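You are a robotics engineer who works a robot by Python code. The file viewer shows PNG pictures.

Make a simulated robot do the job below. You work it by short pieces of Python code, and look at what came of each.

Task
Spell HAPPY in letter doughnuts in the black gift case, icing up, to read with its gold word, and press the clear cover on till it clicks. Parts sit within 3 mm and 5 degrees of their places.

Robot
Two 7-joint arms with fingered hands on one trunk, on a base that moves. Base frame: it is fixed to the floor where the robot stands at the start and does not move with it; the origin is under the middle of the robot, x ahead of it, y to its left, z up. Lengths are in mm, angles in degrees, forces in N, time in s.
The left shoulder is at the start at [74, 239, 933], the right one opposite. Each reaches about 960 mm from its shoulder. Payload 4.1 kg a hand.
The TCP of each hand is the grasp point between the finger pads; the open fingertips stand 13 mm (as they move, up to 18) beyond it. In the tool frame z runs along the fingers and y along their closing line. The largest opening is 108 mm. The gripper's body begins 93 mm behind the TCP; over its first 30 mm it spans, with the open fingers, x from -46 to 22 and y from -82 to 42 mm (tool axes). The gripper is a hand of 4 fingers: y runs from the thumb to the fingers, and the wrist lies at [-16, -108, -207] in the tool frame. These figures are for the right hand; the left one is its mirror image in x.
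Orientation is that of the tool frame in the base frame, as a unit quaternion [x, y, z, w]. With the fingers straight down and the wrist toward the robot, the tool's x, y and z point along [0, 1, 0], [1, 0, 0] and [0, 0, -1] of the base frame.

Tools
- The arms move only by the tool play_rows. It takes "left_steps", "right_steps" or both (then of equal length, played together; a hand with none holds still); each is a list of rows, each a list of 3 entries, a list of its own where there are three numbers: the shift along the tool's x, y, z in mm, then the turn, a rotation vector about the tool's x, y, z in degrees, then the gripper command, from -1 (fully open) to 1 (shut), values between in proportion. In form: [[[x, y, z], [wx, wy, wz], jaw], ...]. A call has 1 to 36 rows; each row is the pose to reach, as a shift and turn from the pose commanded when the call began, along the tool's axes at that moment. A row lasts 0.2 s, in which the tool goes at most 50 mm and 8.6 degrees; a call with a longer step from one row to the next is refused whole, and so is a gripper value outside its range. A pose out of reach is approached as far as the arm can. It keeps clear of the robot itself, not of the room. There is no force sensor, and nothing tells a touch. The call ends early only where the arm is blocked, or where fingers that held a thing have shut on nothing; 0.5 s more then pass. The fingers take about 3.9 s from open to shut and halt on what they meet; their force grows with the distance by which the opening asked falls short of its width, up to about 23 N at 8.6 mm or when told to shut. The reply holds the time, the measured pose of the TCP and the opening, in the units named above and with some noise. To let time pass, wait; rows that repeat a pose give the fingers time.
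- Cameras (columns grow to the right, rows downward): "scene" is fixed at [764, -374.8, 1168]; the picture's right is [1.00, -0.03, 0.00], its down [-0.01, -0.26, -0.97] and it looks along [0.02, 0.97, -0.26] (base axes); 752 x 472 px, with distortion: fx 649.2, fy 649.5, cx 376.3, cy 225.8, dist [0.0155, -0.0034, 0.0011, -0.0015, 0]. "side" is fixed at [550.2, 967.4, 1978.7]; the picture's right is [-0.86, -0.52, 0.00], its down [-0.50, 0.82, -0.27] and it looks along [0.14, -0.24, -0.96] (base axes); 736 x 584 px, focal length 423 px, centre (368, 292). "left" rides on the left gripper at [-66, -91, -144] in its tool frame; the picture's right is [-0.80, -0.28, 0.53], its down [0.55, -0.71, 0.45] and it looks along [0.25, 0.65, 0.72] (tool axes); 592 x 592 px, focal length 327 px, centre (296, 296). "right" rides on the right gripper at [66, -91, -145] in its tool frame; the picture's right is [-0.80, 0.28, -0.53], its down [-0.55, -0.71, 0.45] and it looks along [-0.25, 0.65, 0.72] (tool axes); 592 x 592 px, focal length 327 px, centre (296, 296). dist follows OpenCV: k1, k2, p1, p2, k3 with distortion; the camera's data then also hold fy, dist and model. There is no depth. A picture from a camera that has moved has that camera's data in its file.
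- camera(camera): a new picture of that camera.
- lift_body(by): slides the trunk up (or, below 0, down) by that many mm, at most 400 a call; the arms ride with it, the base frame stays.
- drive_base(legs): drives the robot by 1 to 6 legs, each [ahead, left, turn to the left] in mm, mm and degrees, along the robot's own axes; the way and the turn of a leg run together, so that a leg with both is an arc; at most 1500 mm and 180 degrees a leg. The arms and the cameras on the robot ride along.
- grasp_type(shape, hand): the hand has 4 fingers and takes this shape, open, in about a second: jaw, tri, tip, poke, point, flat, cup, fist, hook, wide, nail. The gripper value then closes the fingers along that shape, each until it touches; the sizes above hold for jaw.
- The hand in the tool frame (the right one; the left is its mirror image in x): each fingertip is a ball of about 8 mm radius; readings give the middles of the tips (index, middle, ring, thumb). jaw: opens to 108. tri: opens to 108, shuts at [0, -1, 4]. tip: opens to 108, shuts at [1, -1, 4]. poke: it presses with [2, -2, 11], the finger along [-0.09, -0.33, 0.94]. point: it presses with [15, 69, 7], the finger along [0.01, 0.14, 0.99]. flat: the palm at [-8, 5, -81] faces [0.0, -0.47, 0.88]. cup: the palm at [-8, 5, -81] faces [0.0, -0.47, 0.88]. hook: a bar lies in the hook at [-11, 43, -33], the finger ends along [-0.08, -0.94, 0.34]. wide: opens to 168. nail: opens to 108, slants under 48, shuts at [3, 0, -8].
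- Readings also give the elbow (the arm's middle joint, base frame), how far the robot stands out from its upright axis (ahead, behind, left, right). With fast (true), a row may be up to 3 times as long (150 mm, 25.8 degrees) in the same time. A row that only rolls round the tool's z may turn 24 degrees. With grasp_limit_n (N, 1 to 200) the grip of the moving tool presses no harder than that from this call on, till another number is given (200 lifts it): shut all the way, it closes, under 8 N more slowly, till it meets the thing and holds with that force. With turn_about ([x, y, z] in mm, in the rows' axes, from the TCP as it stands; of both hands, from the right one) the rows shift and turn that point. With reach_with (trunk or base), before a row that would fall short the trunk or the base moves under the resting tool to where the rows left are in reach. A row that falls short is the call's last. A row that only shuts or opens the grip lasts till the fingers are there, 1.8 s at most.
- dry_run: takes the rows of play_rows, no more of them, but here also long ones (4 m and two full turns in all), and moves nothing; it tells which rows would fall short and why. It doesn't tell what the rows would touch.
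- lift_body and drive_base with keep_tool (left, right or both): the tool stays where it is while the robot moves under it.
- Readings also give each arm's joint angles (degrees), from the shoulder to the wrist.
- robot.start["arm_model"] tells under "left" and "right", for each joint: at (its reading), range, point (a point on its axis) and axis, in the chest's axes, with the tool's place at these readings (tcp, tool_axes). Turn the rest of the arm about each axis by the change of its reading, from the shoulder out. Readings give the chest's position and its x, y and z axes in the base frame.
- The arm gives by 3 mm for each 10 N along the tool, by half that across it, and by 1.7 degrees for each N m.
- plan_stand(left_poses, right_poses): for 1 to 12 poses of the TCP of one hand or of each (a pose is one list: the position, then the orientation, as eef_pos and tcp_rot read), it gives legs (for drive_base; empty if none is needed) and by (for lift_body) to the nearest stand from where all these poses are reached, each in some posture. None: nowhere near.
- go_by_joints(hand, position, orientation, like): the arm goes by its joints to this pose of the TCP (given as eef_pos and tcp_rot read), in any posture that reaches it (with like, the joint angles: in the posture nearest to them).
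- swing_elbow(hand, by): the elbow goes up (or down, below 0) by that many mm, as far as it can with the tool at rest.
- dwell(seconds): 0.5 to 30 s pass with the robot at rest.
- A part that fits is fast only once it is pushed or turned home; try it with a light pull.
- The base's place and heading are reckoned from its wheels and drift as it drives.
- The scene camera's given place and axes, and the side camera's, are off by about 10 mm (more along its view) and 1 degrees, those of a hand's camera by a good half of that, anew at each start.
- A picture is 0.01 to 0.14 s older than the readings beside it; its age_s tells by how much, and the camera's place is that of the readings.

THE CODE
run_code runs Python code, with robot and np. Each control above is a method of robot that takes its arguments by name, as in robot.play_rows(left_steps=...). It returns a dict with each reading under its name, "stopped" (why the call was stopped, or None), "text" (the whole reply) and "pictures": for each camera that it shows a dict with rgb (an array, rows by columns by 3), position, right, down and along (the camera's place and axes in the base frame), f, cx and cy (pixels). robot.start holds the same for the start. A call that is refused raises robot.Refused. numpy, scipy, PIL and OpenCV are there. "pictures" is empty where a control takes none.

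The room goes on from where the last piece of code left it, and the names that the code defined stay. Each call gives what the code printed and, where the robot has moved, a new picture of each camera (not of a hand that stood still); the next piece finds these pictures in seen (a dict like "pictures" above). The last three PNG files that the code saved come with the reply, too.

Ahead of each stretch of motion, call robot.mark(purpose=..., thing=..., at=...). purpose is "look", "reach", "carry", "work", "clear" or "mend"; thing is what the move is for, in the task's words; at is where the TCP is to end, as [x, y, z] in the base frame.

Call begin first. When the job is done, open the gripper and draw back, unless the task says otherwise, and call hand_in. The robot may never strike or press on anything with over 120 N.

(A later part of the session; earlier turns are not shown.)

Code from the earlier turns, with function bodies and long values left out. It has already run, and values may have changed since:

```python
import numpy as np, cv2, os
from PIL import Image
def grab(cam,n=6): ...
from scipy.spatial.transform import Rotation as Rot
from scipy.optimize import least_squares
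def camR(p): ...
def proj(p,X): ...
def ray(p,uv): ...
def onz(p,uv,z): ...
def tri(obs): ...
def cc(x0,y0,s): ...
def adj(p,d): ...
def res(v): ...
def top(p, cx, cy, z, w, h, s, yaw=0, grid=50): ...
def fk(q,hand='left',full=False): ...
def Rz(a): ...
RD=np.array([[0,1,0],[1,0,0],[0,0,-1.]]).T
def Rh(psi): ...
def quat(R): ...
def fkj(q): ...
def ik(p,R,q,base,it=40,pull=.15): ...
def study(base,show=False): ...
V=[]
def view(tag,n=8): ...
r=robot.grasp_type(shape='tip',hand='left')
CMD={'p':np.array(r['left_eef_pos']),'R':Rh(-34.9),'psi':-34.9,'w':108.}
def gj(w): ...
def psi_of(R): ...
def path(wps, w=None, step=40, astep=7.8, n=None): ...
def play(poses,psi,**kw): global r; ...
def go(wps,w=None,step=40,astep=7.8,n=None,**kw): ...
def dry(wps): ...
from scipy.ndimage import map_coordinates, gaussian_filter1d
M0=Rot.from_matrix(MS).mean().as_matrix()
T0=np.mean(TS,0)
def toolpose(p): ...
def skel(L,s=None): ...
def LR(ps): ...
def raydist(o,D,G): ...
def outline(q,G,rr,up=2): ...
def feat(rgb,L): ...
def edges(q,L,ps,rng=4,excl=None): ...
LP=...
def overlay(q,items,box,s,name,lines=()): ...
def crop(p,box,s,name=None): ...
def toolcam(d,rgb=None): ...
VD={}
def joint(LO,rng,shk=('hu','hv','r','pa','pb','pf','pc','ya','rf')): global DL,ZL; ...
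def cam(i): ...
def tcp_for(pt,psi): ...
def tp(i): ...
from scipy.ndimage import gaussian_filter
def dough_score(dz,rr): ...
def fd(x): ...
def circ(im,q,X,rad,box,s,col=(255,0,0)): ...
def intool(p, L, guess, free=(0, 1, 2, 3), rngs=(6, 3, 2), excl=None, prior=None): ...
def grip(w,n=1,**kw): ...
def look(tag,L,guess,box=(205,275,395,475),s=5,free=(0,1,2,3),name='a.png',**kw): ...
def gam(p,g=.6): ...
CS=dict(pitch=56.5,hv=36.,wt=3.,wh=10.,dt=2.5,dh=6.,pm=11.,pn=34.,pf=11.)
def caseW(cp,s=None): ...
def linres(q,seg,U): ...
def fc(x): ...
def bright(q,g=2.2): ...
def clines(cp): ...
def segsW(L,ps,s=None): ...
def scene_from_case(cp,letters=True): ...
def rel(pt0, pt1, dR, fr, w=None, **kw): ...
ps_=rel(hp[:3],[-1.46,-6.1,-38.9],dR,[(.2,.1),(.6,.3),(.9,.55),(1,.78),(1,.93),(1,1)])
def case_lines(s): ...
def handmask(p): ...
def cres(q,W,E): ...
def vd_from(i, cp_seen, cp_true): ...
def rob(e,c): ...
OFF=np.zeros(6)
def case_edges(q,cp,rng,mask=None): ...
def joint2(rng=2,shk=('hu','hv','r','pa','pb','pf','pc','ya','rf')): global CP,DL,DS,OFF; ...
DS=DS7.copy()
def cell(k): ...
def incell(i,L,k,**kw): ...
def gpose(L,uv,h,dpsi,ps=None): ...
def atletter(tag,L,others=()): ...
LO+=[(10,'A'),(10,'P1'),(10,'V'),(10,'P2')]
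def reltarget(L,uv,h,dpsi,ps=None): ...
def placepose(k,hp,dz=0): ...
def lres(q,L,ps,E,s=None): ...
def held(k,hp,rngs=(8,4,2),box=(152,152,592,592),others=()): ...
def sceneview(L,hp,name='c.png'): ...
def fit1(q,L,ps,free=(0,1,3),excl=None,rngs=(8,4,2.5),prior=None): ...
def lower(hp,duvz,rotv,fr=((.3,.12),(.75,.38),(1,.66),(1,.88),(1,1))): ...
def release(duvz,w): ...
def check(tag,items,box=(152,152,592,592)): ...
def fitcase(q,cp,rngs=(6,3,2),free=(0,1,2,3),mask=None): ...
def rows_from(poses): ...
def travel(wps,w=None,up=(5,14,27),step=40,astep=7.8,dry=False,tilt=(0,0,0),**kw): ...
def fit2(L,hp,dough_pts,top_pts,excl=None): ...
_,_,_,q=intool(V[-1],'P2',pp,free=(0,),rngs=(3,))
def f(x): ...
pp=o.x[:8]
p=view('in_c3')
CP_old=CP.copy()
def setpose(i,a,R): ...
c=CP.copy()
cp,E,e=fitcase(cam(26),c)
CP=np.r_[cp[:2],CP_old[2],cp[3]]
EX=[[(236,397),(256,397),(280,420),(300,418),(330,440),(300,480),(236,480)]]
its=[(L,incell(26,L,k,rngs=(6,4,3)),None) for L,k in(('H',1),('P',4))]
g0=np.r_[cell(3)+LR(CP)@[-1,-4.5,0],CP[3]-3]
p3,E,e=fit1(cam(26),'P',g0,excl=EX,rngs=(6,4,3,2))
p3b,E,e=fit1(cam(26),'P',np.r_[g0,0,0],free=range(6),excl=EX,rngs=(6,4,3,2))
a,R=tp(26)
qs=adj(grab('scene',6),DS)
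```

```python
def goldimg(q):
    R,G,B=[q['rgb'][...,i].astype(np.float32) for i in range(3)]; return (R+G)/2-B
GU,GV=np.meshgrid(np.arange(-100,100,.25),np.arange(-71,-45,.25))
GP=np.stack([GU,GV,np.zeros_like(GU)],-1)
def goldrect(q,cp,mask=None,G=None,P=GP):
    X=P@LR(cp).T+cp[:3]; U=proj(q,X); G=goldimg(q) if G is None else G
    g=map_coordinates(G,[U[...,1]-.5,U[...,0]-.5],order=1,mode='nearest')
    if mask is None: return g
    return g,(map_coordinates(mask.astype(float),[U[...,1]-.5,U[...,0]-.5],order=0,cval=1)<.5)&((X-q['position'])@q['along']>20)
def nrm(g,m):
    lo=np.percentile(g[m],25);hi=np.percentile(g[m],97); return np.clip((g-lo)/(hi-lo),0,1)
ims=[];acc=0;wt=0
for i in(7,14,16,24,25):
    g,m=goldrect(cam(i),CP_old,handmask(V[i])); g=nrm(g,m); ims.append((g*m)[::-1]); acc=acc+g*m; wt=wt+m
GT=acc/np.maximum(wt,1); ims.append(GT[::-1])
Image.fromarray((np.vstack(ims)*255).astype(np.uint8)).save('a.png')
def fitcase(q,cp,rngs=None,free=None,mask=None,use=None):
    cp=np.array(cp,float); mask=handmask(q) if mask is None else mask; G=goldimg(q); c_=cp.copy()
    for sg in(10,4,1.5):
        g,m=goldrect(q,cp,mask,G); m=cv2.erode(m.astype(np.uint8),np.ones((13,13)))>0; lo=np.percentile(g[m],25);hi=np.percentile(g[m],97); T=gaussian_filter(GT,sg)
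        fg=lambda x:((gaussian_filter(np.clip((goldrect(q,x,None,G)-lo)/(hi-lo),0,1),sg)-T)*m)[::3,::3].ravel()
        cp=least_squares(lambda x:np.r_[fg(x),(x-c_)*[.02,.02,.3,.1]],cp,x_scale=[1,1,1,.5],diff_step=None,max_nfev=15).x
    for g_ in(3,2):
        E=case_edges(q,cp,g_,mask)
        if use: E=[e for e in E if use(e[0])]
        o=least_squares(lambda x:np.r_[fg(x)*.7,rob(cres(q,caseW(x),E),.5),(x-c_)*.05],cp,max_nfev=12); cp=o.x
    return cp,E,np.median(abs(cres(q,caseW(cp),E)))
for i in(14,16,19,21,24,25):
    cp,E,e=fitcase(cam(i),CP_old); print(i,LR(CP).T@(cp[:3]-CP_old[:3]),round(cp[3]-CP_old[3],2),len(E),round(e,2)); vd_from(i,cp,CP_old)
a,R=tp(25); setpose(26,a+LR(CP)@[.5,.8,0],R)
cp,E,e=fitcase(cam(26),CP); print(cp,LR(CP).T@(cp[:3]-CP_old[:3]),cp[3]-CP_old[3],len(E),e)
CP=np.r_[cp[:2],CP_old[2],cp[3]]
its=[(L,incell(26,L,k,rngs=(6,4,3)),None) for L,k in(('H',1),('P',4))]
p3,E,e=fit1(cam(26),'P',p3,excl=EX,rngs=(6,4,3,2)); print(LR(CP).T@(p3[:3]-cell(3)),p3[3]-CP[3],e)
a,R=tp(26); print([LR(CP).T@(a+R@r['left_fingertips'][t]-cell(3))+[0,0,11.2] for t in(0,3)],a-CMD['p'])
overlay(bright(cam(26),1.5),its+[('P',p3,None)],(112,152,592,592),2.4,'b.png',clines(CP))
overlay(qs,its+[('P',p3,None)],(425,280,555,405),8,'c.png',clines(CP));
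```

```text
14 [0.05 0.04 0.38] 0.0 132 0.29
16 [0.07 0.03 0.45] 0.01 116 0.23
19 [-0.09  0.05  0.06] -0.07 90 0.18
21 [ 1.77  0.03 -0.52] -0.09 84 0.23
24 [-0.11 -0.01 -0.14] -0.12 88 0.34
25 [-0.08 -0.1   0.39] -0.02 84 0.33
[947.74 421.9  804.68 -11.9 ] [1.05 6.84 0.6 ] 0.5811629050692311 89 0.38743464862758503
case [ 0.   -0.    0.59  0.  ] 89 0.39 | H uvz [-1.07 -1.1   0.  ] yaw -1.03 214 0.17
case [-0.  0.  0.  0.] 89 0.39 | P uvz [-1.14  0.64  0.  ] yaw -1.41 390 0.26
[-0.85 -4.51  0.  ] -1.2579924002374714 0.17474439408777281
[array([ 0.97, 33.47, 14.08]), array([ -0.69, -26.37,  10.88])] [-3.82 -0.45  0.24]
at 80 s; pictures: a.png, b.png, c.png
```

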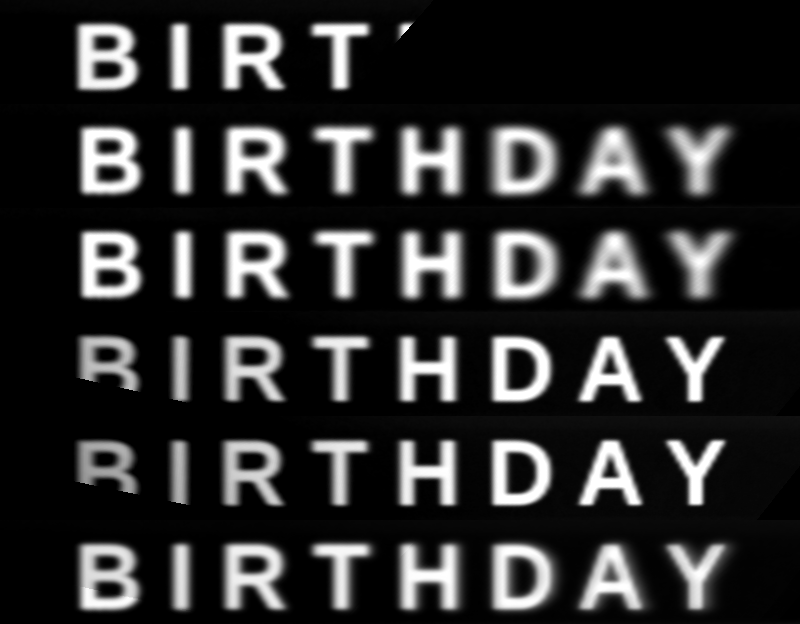

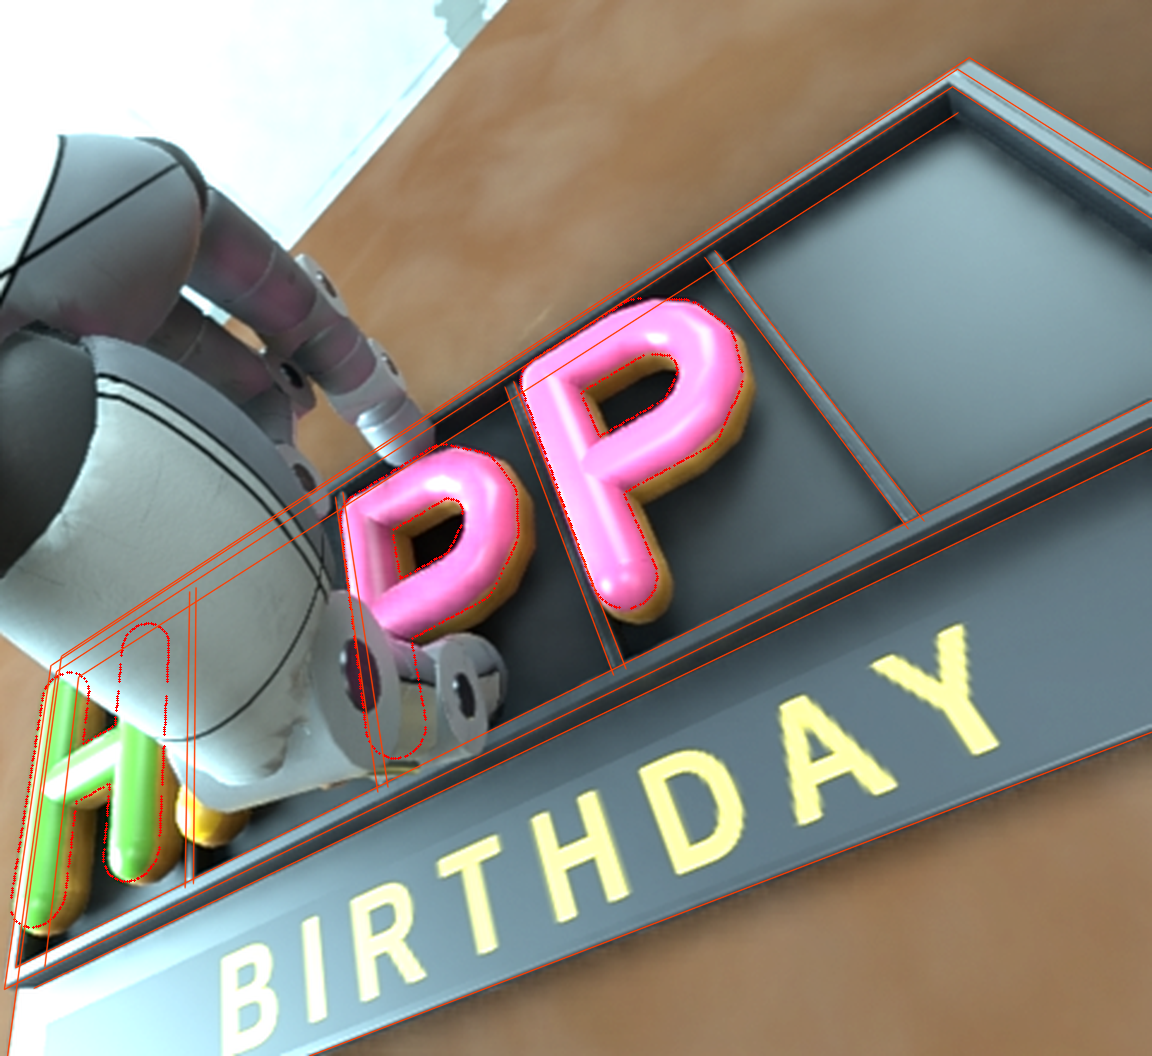

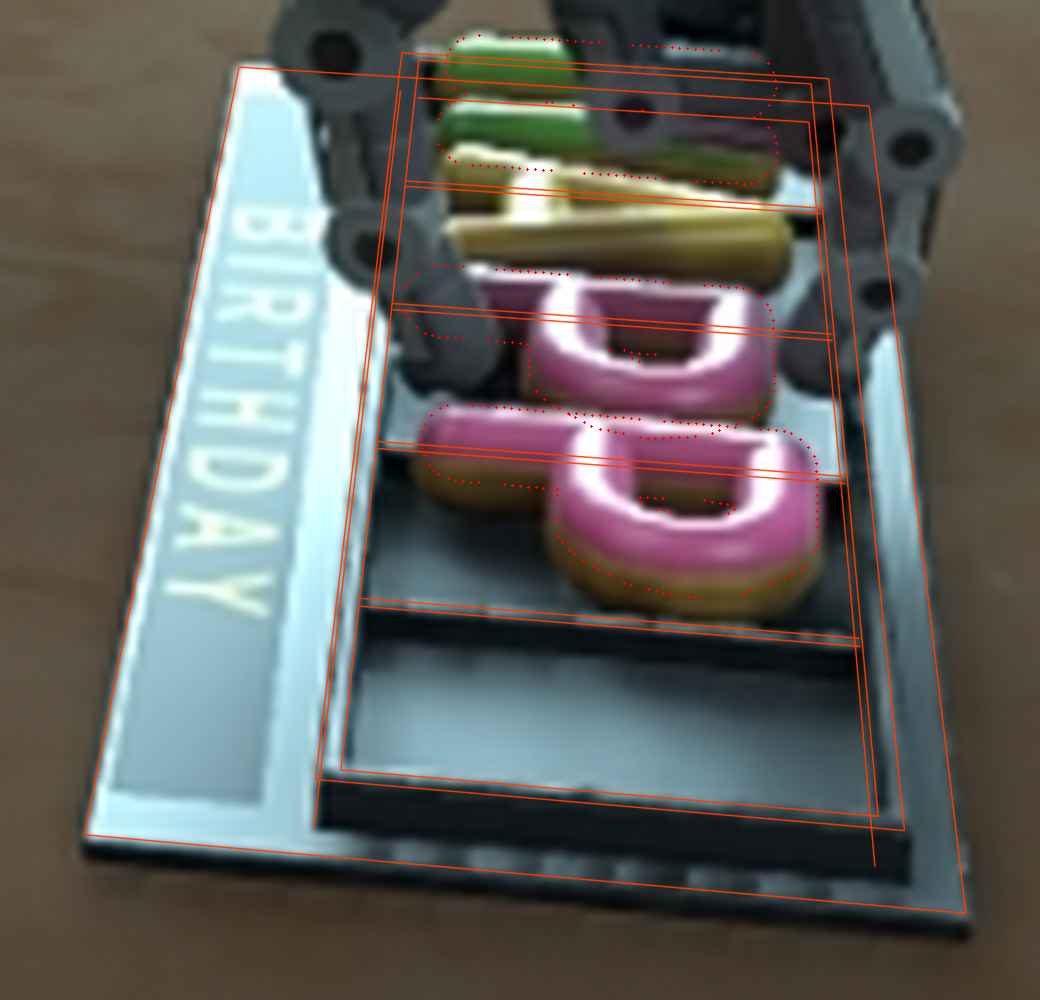

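```python
CP_new=CP.copy(); CP=CP_old.copy()
LP.update(Hc=np.r_[cell(1),CP[3]],Ac=np.r_[cell(2),CP[3]],Pc=np.r_[cell(4),CP[3]-1])
CO=[0,1,7,8,14,16,19,21,24,25]; LO+=[(14,'Hc'),(16,'Hc'),(24,'Hc'),(21,'Pc'),(24,'Pc'),(25,'Pc'),(22,'V'),(22,'P2'),(17,'P1'),(17,'V')]
for g_ in(3,2): joint2(g_)
print({k:round(float(x),2) for k,x in CS.items()})
for L,k in(('Hc',1),('Pc',4)): print(L,LR(CP).T@(LP[L][:3]-cell(k)),LP[L][3]-CP[3])
CP_old=CP.copy(); ims=[];acc=0;wt=0
for i in(7,14,16,19,24,25):
    g,m=goldrect(cam(i),CP_old,handmask(V[i])); g=nrm(g,m); ims.append((g*m)[::-1]); acc=acc+g*m; wt=wt+m
GT=acc/np.maximum(wt,1); Image.fromarray((np.vstack(ims)*255).astype(np.uint8)).save('a.png')
a,R=tp(25); setpose(26,a+LR(CP)@[.5,.8,0],R)
cp,E,e=fitcase(cam(26),CP_new); print(cp,len(E),e); CP=np.r_[cp[:2],CP_old[2],cp[3]]; vd_from(26,cp,CP)
p3,E,e=fit1(cam(26),'P',p3,excl=EX,rngs=(6,4,3,2)); e3=LR(CP).T@(p3[:3]-cell(3)); print(e3,p3[3]-CP[3],e)
assert -5.6<e3[1]<-3.8
th=RD@np.array(r['left_fingertips'][3]); a,R=tp(26); B=(R@RD.T).T@LR(CP)
ps_=rel(th,th+B@[0,0,1.0],Rot.from_rotvec(B@[4,0,0],degrees=True).as_matrix(),[(.6,.6),(1,1)])
dv=LR(CP)@[.7,3.3-e3[1],0]; pl=ps_[-1]; ps_+=[(pl[0]+dv*s,pl[1],pl[2]) for s in(.25,.55,.8,1)]
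robot.mark(purpose='mend',thing='letter doughnut P',at=[float(x) for x in ps_[-1][0]])
play(ps_,psi_of(pl[1]))
def check3(tag):
    p=view(tag); p['cmd']=dict(CMD)
    its=[(L,incell(-1,L,k,rngs=(6,4,3)),None) for L,k in(('H',1),('P',4))]
    p3,E,e=fit1(cam(-1),'P',np.r_[cell(3),CP[3]],excl=EX,rngs=(6,4,3,2)); print('P3',LR(CP).T@(p3[:3]-cell(3)),p3[3]-CP[3],e)
    overlay(bright(cam(-1),1.3),its+[('P',p3,None)],(112,152,592,592),2.4,'b.png',clines(CP))
    overlay(adj(grab('scene',6),DS),its+[('P',p3,None)],(425,280,555,405),8,'c.png')
check3('nudged')
```

```text
cost 426.00750323010146 6028 DL [ 1.12 -4.25  5.8   0.68  0.34 -0.15] z 815.2996123431687 CP [941.48 423.92 805.84 -12.3 ] off [-1.86 -0.12  1.14 -0.04  0.19 -0.12] DS [ 6.93 -5.9   5.52 -0.56 -0.53  0.22]
cost 338.01692293457285 6036 DL [ 1.1  -4.28  5.82  0.67  0.34 -0.15] z 815.2699603338411 CP [941.48 423.92 805.87 -12.3 ] off [-1.86 -0.11  1.14 -0.04  0.19 -0.12] DS [ 6.88 -6.02  5.19 -0.56 -0.53  0.22]
{'pitch': 56.28, 'hv': 37.05, 'wt': 3.11, 'wh': 7.75, 'dt': 2.54, 'dh': 4.49, 'pm': 7.31, 'pn': 31.72, 'pf': 8.29, 'hu': 141.73, 'pt': 4.58}
Hc [ 0.09 -0.68  0.  ] -0.19328204022498063
Pc [-1.    0.38  0.  ] -1.1841102473393157
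[947.98 421.39 806.01 -11.7 ] 99 0.32528370526393546
[-1.7  -3.45 -1.78] -1.088321057851628 0.18976300528031378
Traceback (most recent call last):
  File "code54", line 15, in <module>
    assert -5.6<e3[1]<-3.8
           ^^^^^^^^^^^^^^^
AssertionError
at 80 s; pictures: a.png
```

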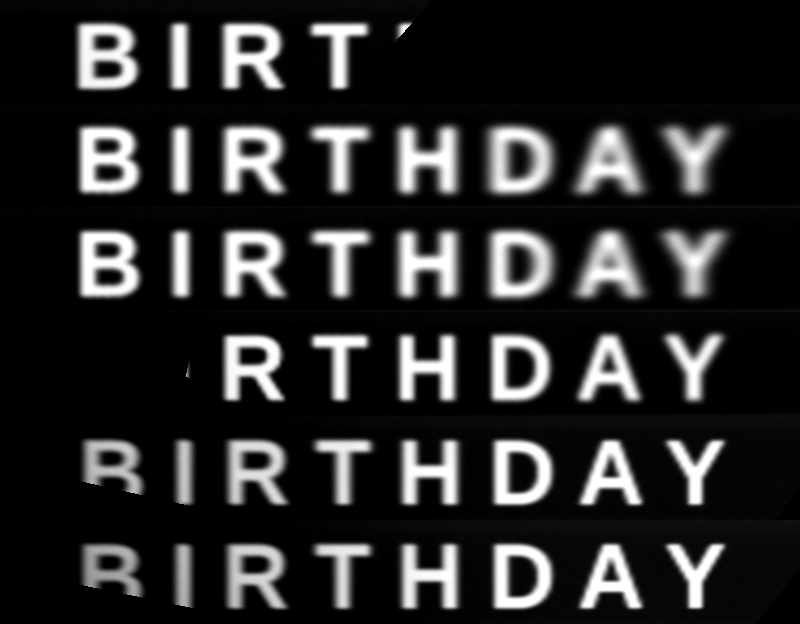

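```python
p3[2]=cell(3)[2]
p3,E,e=fit1(cam(26),'P',p3,excl=EX,rngs=(6,4,3,2)); e3=LR(CP).T@(p3[:3]-cell(3)); print(e3,p3[3]-CP[3],e)
a,R=tp(26); print([LR(CP).T@(a+R@r['left_fingertips'][t]-cell(3))+[0,0,11.2] for t in(0,3)],a-CMD['p'])
assert -5.6<e3[1]<-3.8
th=RD@np.array(r['left_fingertips'][3]); B=(R@RD.T).T@LR(CP)
ps_=rel(th,th+B@[0,0,1.3],Rot.from_rotvec(B@[4,0,0],degrees=True).as_matrix(),[(.6,.6),(1,1)])
dv=LR(CP)@[.7,3.3-e3[1],0]; pl=ps_[-1]; ps_+=[(pl[0]+dv*s,pl[1],pl[2]) for s in(.2,.5,.8,1)]
robot.mark(purpose='mend',thing='letter doughnut P',at=[float(x) for x in ps_[-1][0]])
play(ps_,psi_of(pl[1]))
def check3(tag):
    p=view(tag); p['cmd']=dict(CMD)
    its=[(L,incell(-1,L,k,rngs=(6,4,3)),None) for L,k in(('H',1),('P',4))]
    p3,E,e=fit1(cam(-1),'P',np.r_[cell(3),CP[3]],excl=EX,rngs=(6,4,3,2)); print('P3',LR(CP).T@(p3[:3]-cell(3)),p3[3]-CP[3],e)
    a,R=tp(-1); print([LR(CP).T@(a+R@r['left_fingertips'][t]-cell(3))+[0,0,11.2] for t in(0,3)],a-CMD['p'])
    overlay(bright(cam(-1),1.3),its+[('P',p3,None)],(112,152,592,592),2.4,'b.png',clines(CP))
    overlay(adj(grab('scene',6),DS),its+[('P',p3,None)],(425,280,555,405),8,'c.png')
check3('nudged')
```

```text
[-1.2  -4.74  0.  ] -2.447926020399402 0.13833761604314293
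[array([ 0.28, 33.84, 12.88]), array([ -1.54, -26.  ,   9.74])] [-3.07 -0.27  0.84]
rows 6 stopped None pos [960.1, 417.7, 823.8] err [-2.47 -0.26  0.44] [ 0.32  0.18 -0.33] w 48.9 
 tips [[-0.3, 30.4, 4.1], [8.6, -3.8, -51.2], [26.9, -8.0, -59.9], [3.6, -32.2, 3.0]] q [13.2, 36.3, -17.8, 87.3, 2.5, -58.3, 51.7] chest [150.2, 399.8, 1301.9]
case [ 0.43 -0.25  0.14 -0.04] 81 0.27 | H uvz [-0.93 -0.94  0.  ] yaw -0.99 246 0.25
case [ 0.  0. -0.  0.] 81 0.27 | P uvz [-1.37  0.44  0.  ] yaw -1.28 376 0.16
P3 [-1.05 -1.17  0.  ] -0.5022004028502405 0.14585066885425393
[array([ 0.39, 42.43, 19.02]), array([ -1.52, -19.69,  10.51])] [-3.32 -0.13  0.86]
at 81 s; pictures: scene, left, side, b.png, c.png
```

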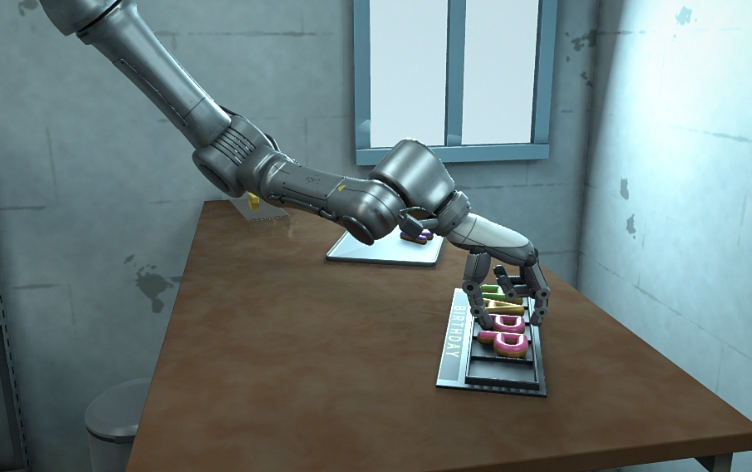

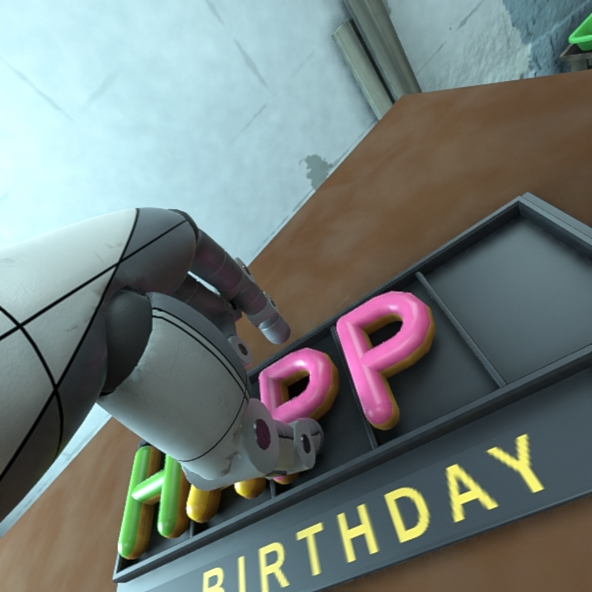

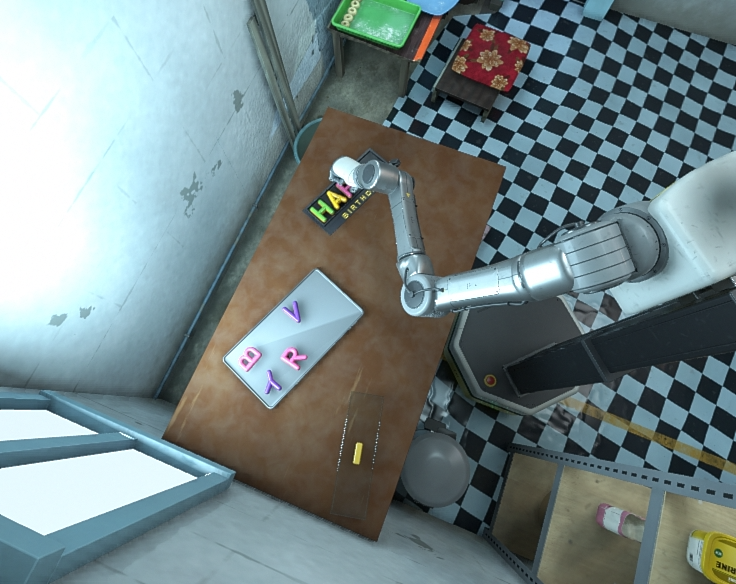

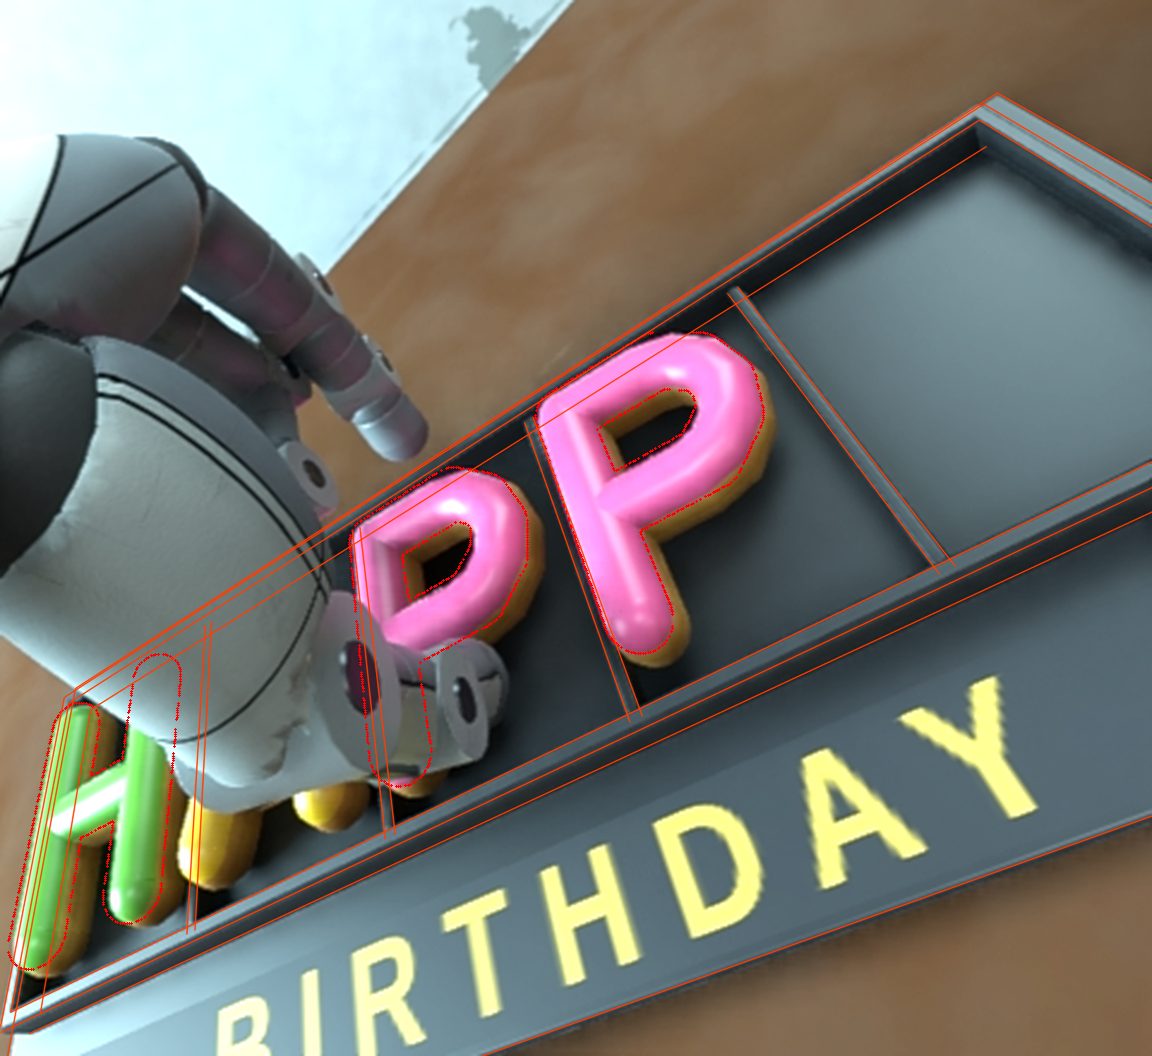

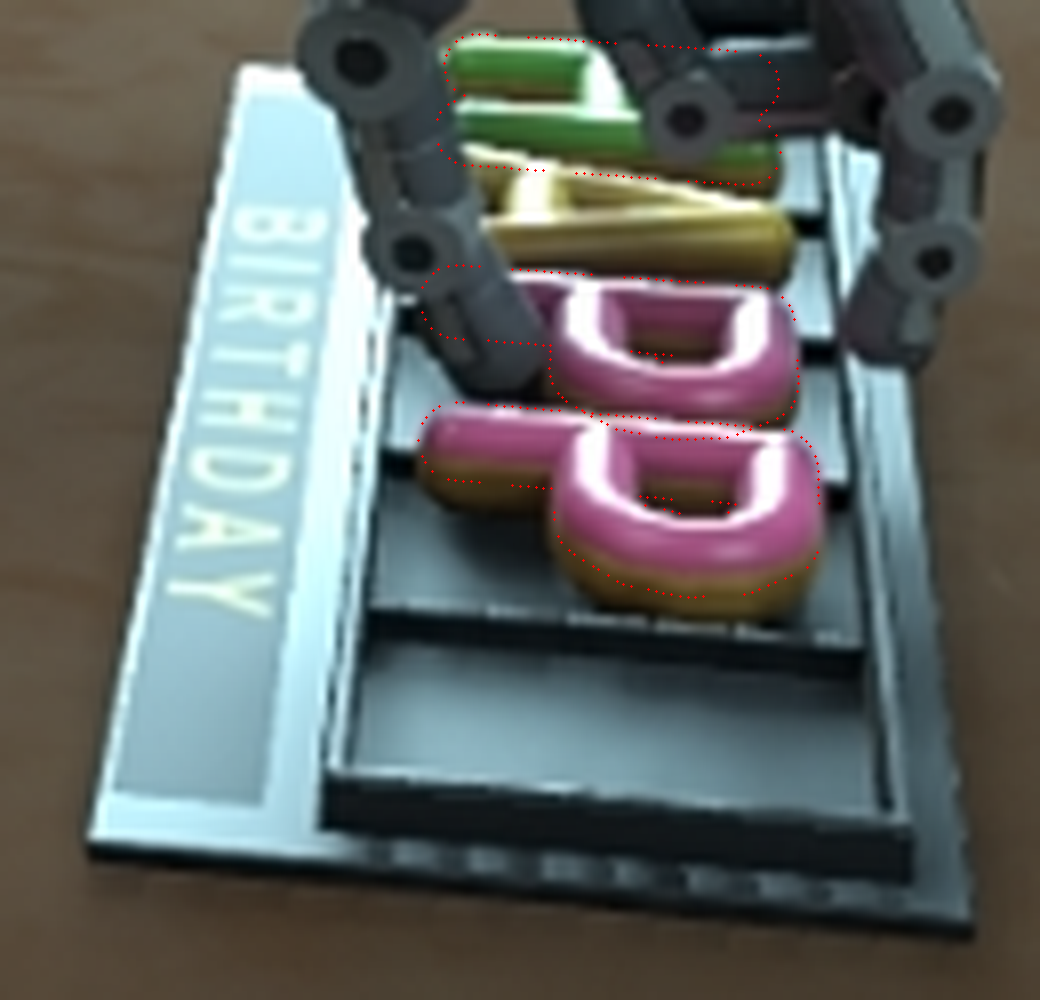

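```python
py,E,e=fit1(cam(22),'Y',np.r_[LP['Y'][:2],LP['V'][2],LP['Y'][3]],rngs=(4,3,2)); LP['Y']=py; print(py)
MID=np.array([-.3,-.7,3.3]); OFF[:3]=[-1.8,.4,1.2]
g,psi=gpose('Y',(0,-10.5),11.2,-90); print(g,psi)
c=CMD['p'].copy(); sv=dict(CMD)
pre=[(c+LR(CP)@d,CMD['R'],CMD['w']) for d in([.4,1.2,0],[.4,1.0,0],[1.2,-2,2],[1.5,-3.5,12],[1.5,-4,27])]
CMD['p']=pre[-1][0]
ps_,psi=path([(c[0]-14,c[1]+28,c[2]+48,CMD['psi']+3),(g[0]+10,g[1]-40,864,psi-4),(g[0],g[1],g[2]+23,psi)],w=28,step=42); CMD.update(sv)
tv=Rot.from_matrix(Rh(CMD['psi']).T@CMD['R']).as_rotvec(); n=len(ps_)
ps_=pre+[(p,R@Rot.from_rotvec(tv*(1-(i+1)/n)).as_matrix(),w_) for i,(p,R,w_) in enumerate(ps_)]
t=robot.dry_run(left_steps=rows_from(ps_))['text']; assert 'every row is in reach' in t,t
robot.mark(purpose='reach',thing='letter doughnut Y',at=[float(x) for x in g])
play(ps_,psi)
py=atletter('pre_Y','Y',['R'])
overlay(adj(grab('scene',6),DS),[(L,np.r_[cell(k),CP[3]],None) for L,k in zip('HAPP',(1,2,3,4))],(425,280,555,405),8,'c.png');
```

```text
[ 812.64 1035.76  815.27  137.23]
[ 822.4  1028.95  817.37] 47.233769779436955
rows 22 stopped None pos [819.9, 1029.4, 840.1] err [-2.5   0.45 -0.27] [-0.26 -0.02 -0.41] w 29.6 
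 tips [[-0.4, 20.2, 4.4], [8.6, -3.8, -51.2], [26.9, -8.0, -59.9], [1.1, -23.1, 3.2]] q [-26.5, 49.5, 28.7, 77.0, 26.1, -56.6, 57.0] chest [149.9, 401.3, 1302.1]
28 Y [ 813.59 1033.82  815.27  138.04] [ 0.96 -1.94  0.    0.81] 134 0.26
28 R [796.01 948.45 815.27  -1.9 ] [ 0.99 -1.2   0.   -1.01] 549 0.1
at 86 s; pictures: scene, left, side, a.png, c.png
```

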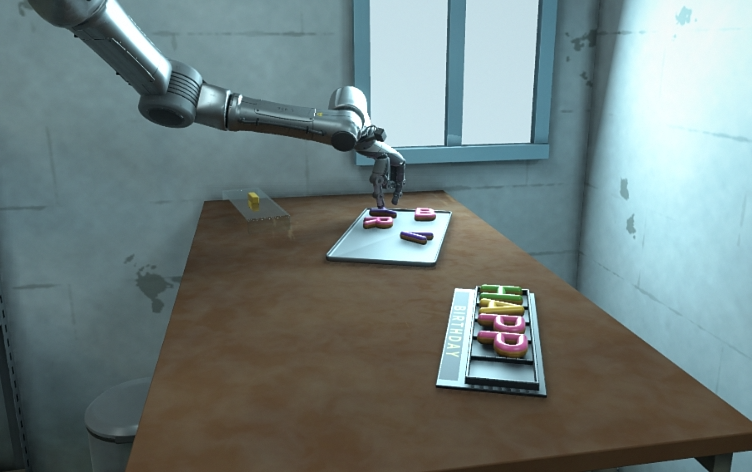

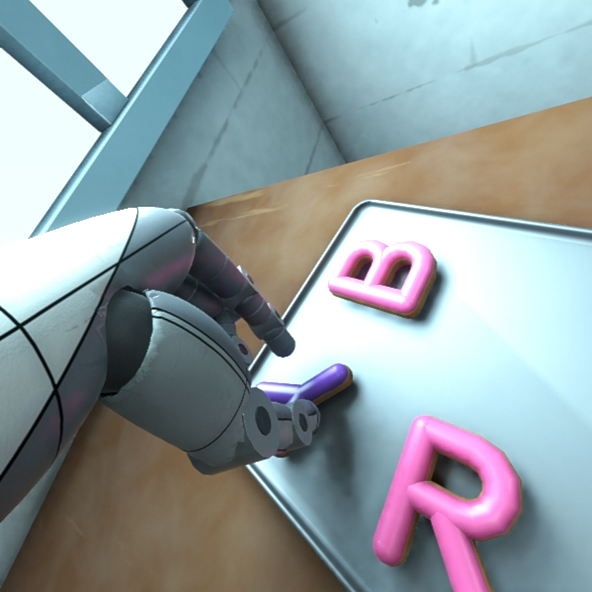

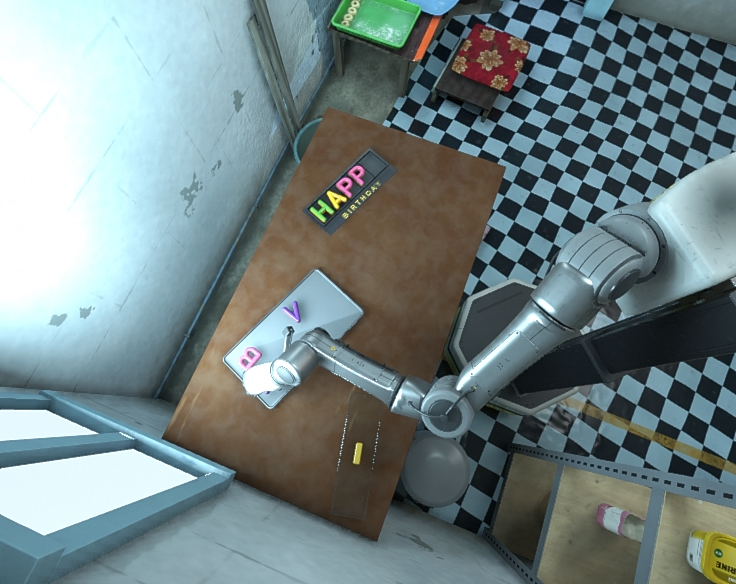

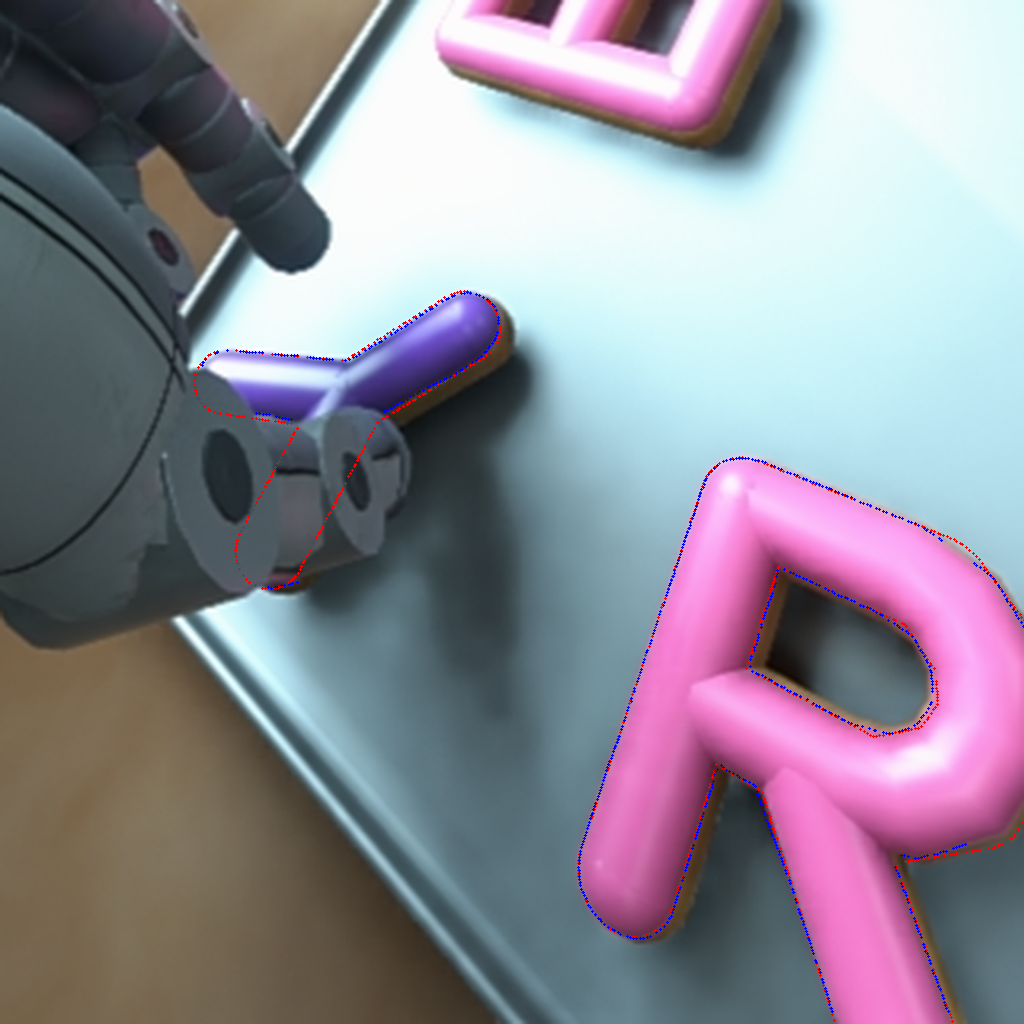

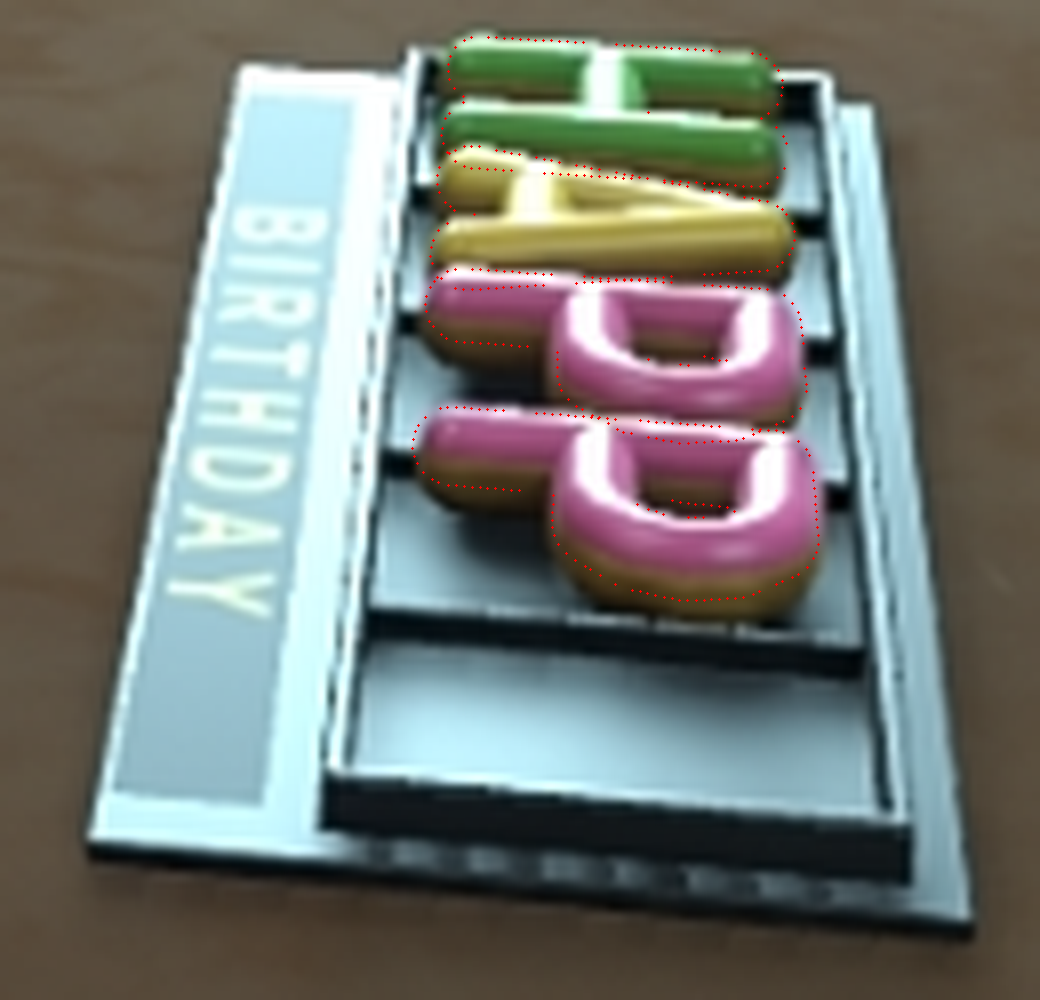

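```python
g,psi=reltarget('Y',(0,-10.5),11.5,-90,py)
assert np.linalg.norm((g-CMD['p'])[:2])<4 and abs(g[2]-817.7)<2
go([(g[0],g[1],(g[2]+817.7)/2,psi)],step=10)
py0=look('at_Y','Y',[-.7,10.2,-3.6,90],free=(0,1,3),name='b.png',box=(185,275,375,475))
grip(0,1,grasp_limit_n=2.5)
py=look('grip_Y','Y',np.r_[py0,0,0,.97,1],free=(0,1,3,4,5,6),prior=[5,5,8,2,2,.03],rngs=(5,3,2),box=(185,275,375,475))
```

```text
move [  1.08  -2.79 -20.66] 1.07 off now [-1.83  1.36 -0.84]
Traceback (most recent call last):
  File "code57", line 3, in <module>
    assert np.linalg.norm((g-CMD['p'])[:2])<4 and abs(g[2]-817.7)<2
           ^^^^^^^^^^^^^^^^^^^^^^^^^^^^^^^^^^^^^^^^^^^^^^^^^^^^^^^^
AssertionError
at 86 s; pictures: none, as the robot has not moved
```

```python
a,R=tp(-1); print(fit1(cam(-1),'R',LP['R'],free=(0,1,2,3),rngs=(6,4,2))[0]-LP['R'])
setpose(-1,CMD['p']+[-1.9,.6,.6],R)
py,E,e=fit1(cam(-1),'Y',py,rngs=(5,3,2)); print(py)
g,psi=reltarget('Y',(0,-10.5),11.2,-90,py)
go([(*g,psi)],step=10)
py0=look('at_Y','Y',[-.7,10.2,-3.4,90],free=(0,1,3),name='b.png',box=(185,275,375,475))
grip(0,1,grasp_limit_n=2.5)
py=look('grip_Y','Y',np.r_[py0,0,0,.97,1],free=(0,1,3,4,5,6),prior=[5,5,8,2,2,.03],rngs=(5,3,2),box=(185,275,375,475))
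```

```text
[ 1.   -0.7  -1.67 -0.83]
[ 813.68 1033.82  815.27  138.12]
move [  1.25  -2.01 -22.4 ] 1.15 off now [-1.9  0.6  0.6]
rows 4 stopped None pos [822.5, 1027.4, 818.1] err [-1.15  0.47  0.13] [-0.28  0.23  0.14] w 29.6 
 tips [[-0.4, 20.2, 4.4], [8.6, -3.8, -51.2], [26.9, -8.0, -59.9], [1.1, -23.1, 3.2]] q [-24.1, 48.3, 27.1, 74.0, 23.7, -55.8, 58.3] chest [149.8, 401.2, 1302.1]
at_Y 29 in tool [-0.29 10.64 -3.4  89.51] 122 0.19 tool [ 820.56 1027.34  819.32]
rows 1 stopped None pos [823.0, 1027.8, 817.8] err [-0.65  0.87 -0.17] [-0.28  0.23  0.14] w 10.6 
 tips [[-1.1, 11.2, 4.0], [9.1, -4.6, -54.2], [27.9, -7.6, -62.6], [0.3, -15.4, 2.7]] q [-24.0, 48.4, 27.1, 73.8, 23.8, -55.6, 58.2] chest [149.9, 401.2, 1302.1]
grip_Y 30 in tool [-0.75 10.55 -3.4  90.31 -0.04 -0.07  0.97  1.  ] 97 0.17 tool [ 821.07 1027.63  819.03]
at 89 s; pictures: scene, left, side, b.png, a.png
```

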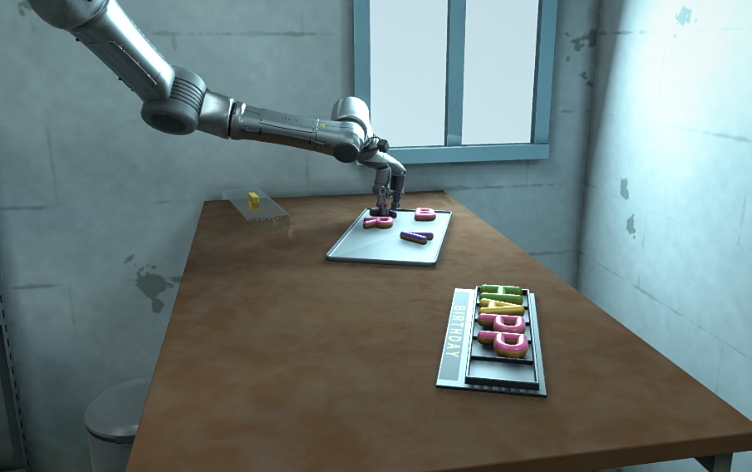

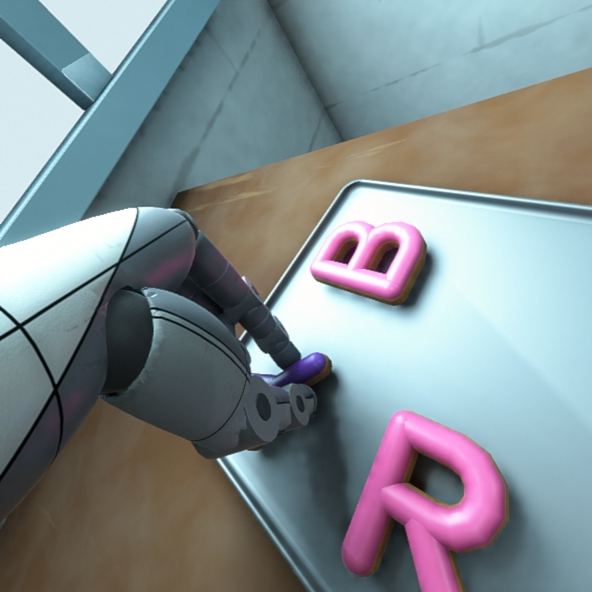

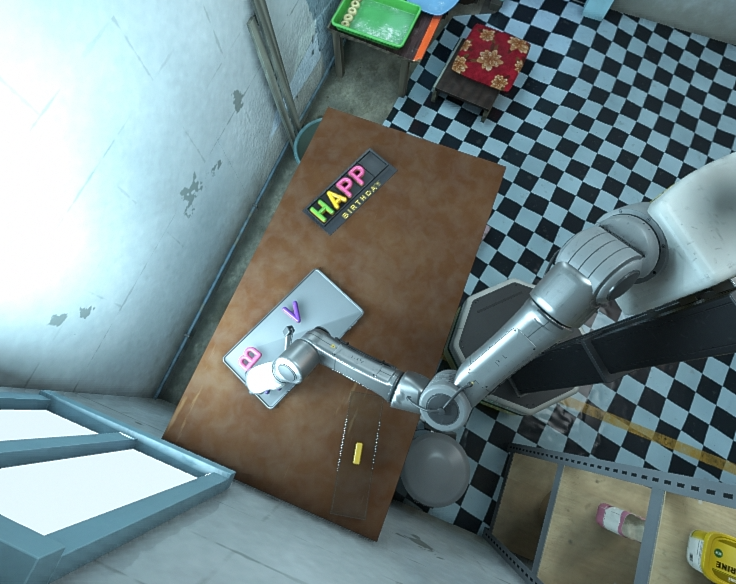

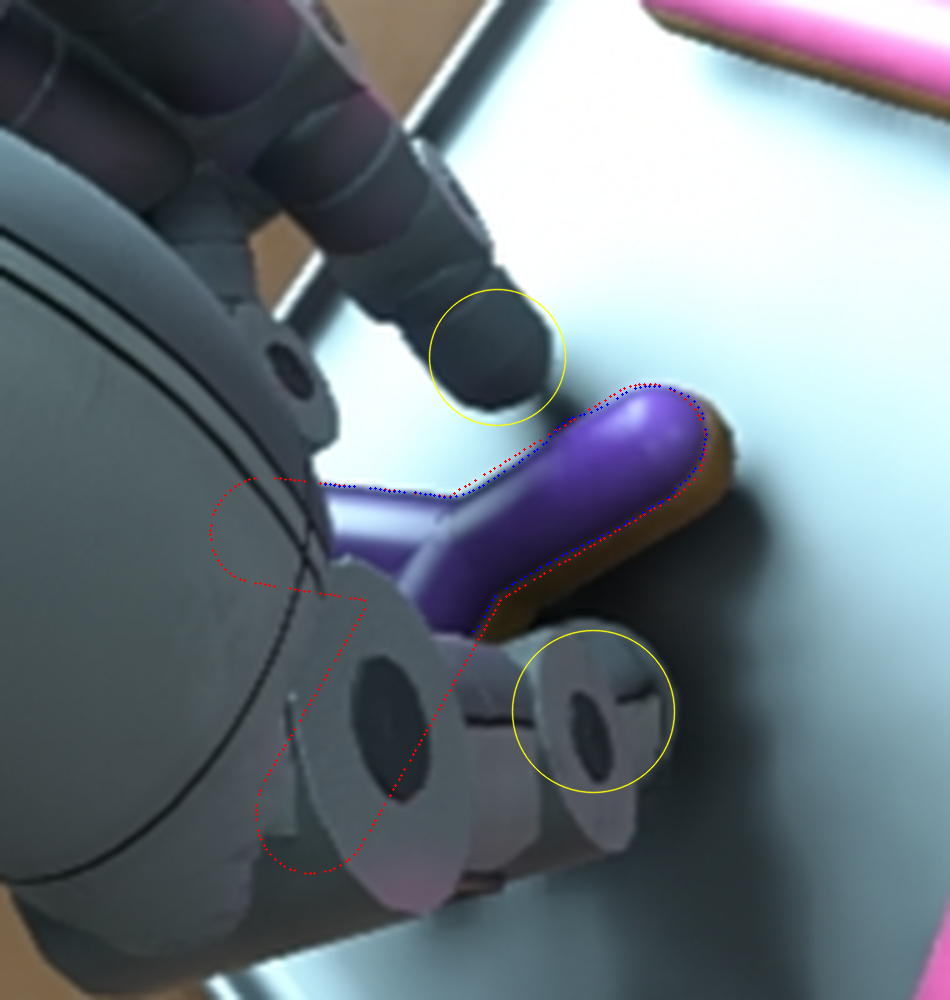

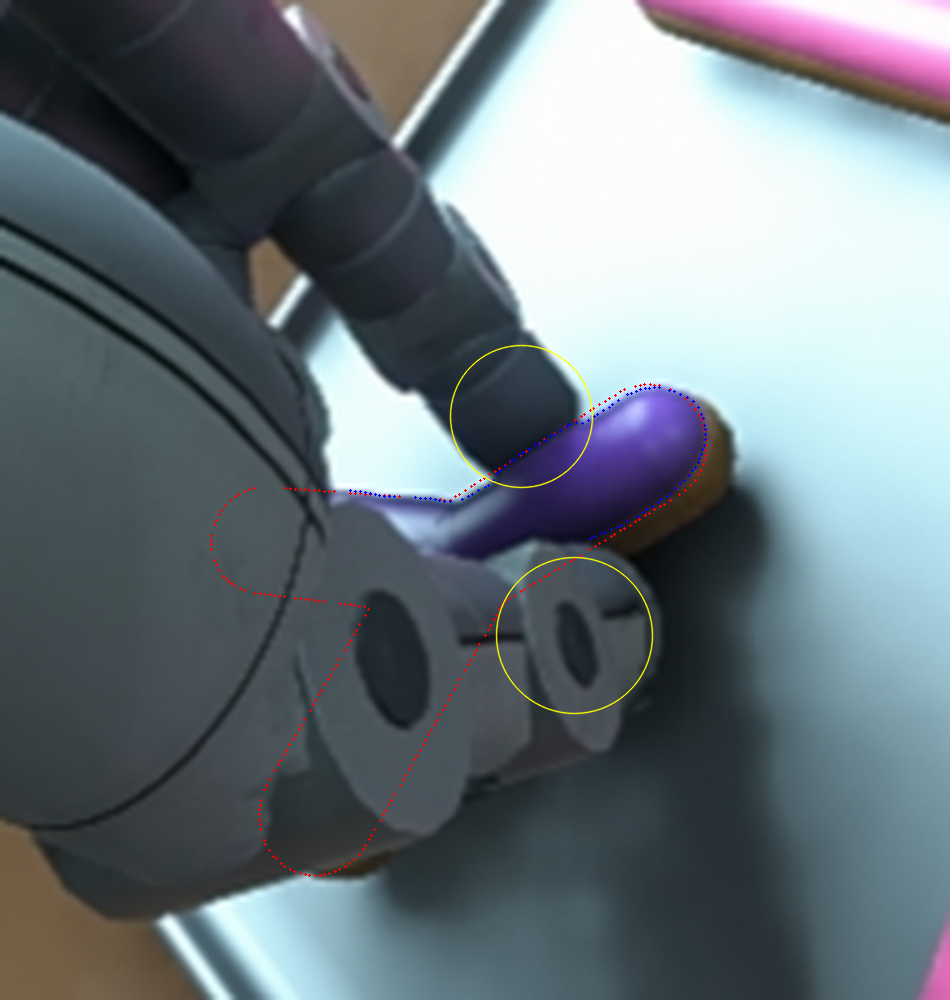

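```python
OFF[:3]=[-2.8,.2,1.6]
g,psi=placepose(5,py); print(g,psi)
robot.mark(purpose='carry',thing='letter doughnut Y',at=[float(x) for x in g])
c=CMD['p']; wps=[(c[0]+4,c[1]-22,c[2]+46,CMD['psi']-6),(g[0]-8,g[1]+50,868,psi+11),(g[0],g[1],g[2]+23,psi)]
travel(wps,up=(1.5,8,21),step=37)
py=look('over_c5','Y',np.r_[py[:6],.92,1.02],free=(0,1,3,4,5,6),prior=[5,5,8,4,3,.03],rngs=(6,4,3,2),box=(185,275,375,475))
uvz,rot=held(5,py,others=[('P',3),('P',4)]); sceneview('Y',py); incell(-1,'P',4);
```

```text
[917.49 312.43 818.87] -102.010360916105
rows 25 stopped None pos [914.0, 310.9, 842.8] err [-3.49 -1.53  0.93] [-0.08  0.35 -0.05] w 10.1 
 tips [[-1.2, 10.5, 4.2], [10.0, -4.4, -56.3], [27.0, -6.7, -64.2], [0.3, -14.8, 2.7]] q [37.3, 46.5, -31.6, 69.5, 88.4, -66.7, -59.2] chest [151.8, 399.1, 1302.7]
over_c5 31 in tool [-0.99 10.4  -3.4  88.97 -0.54 -0.12  0.92  1.02] 65 0.11 tool [911.55 310.57 844.15]
case [-2.47 -0.82  1.27 -0.02] 56 0.09 off [-3.43 -1.05  1.01] uvz [ 1.12 -0.52 22.37] rot [-0.78 -0.34 -1.4 ]
tips in cell [array([ 12.55, -12.2 ,  32.86]), array([-12.75, -10.53,  34.25])]
case [-0.  0.  0.  0.] 56 0.09 | P uvz [-1.07  0.45  0.  ] yaw -1.49 442 0.16
at 95 s; pictures: scene, left, side, a.png, b.png, c.png
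```

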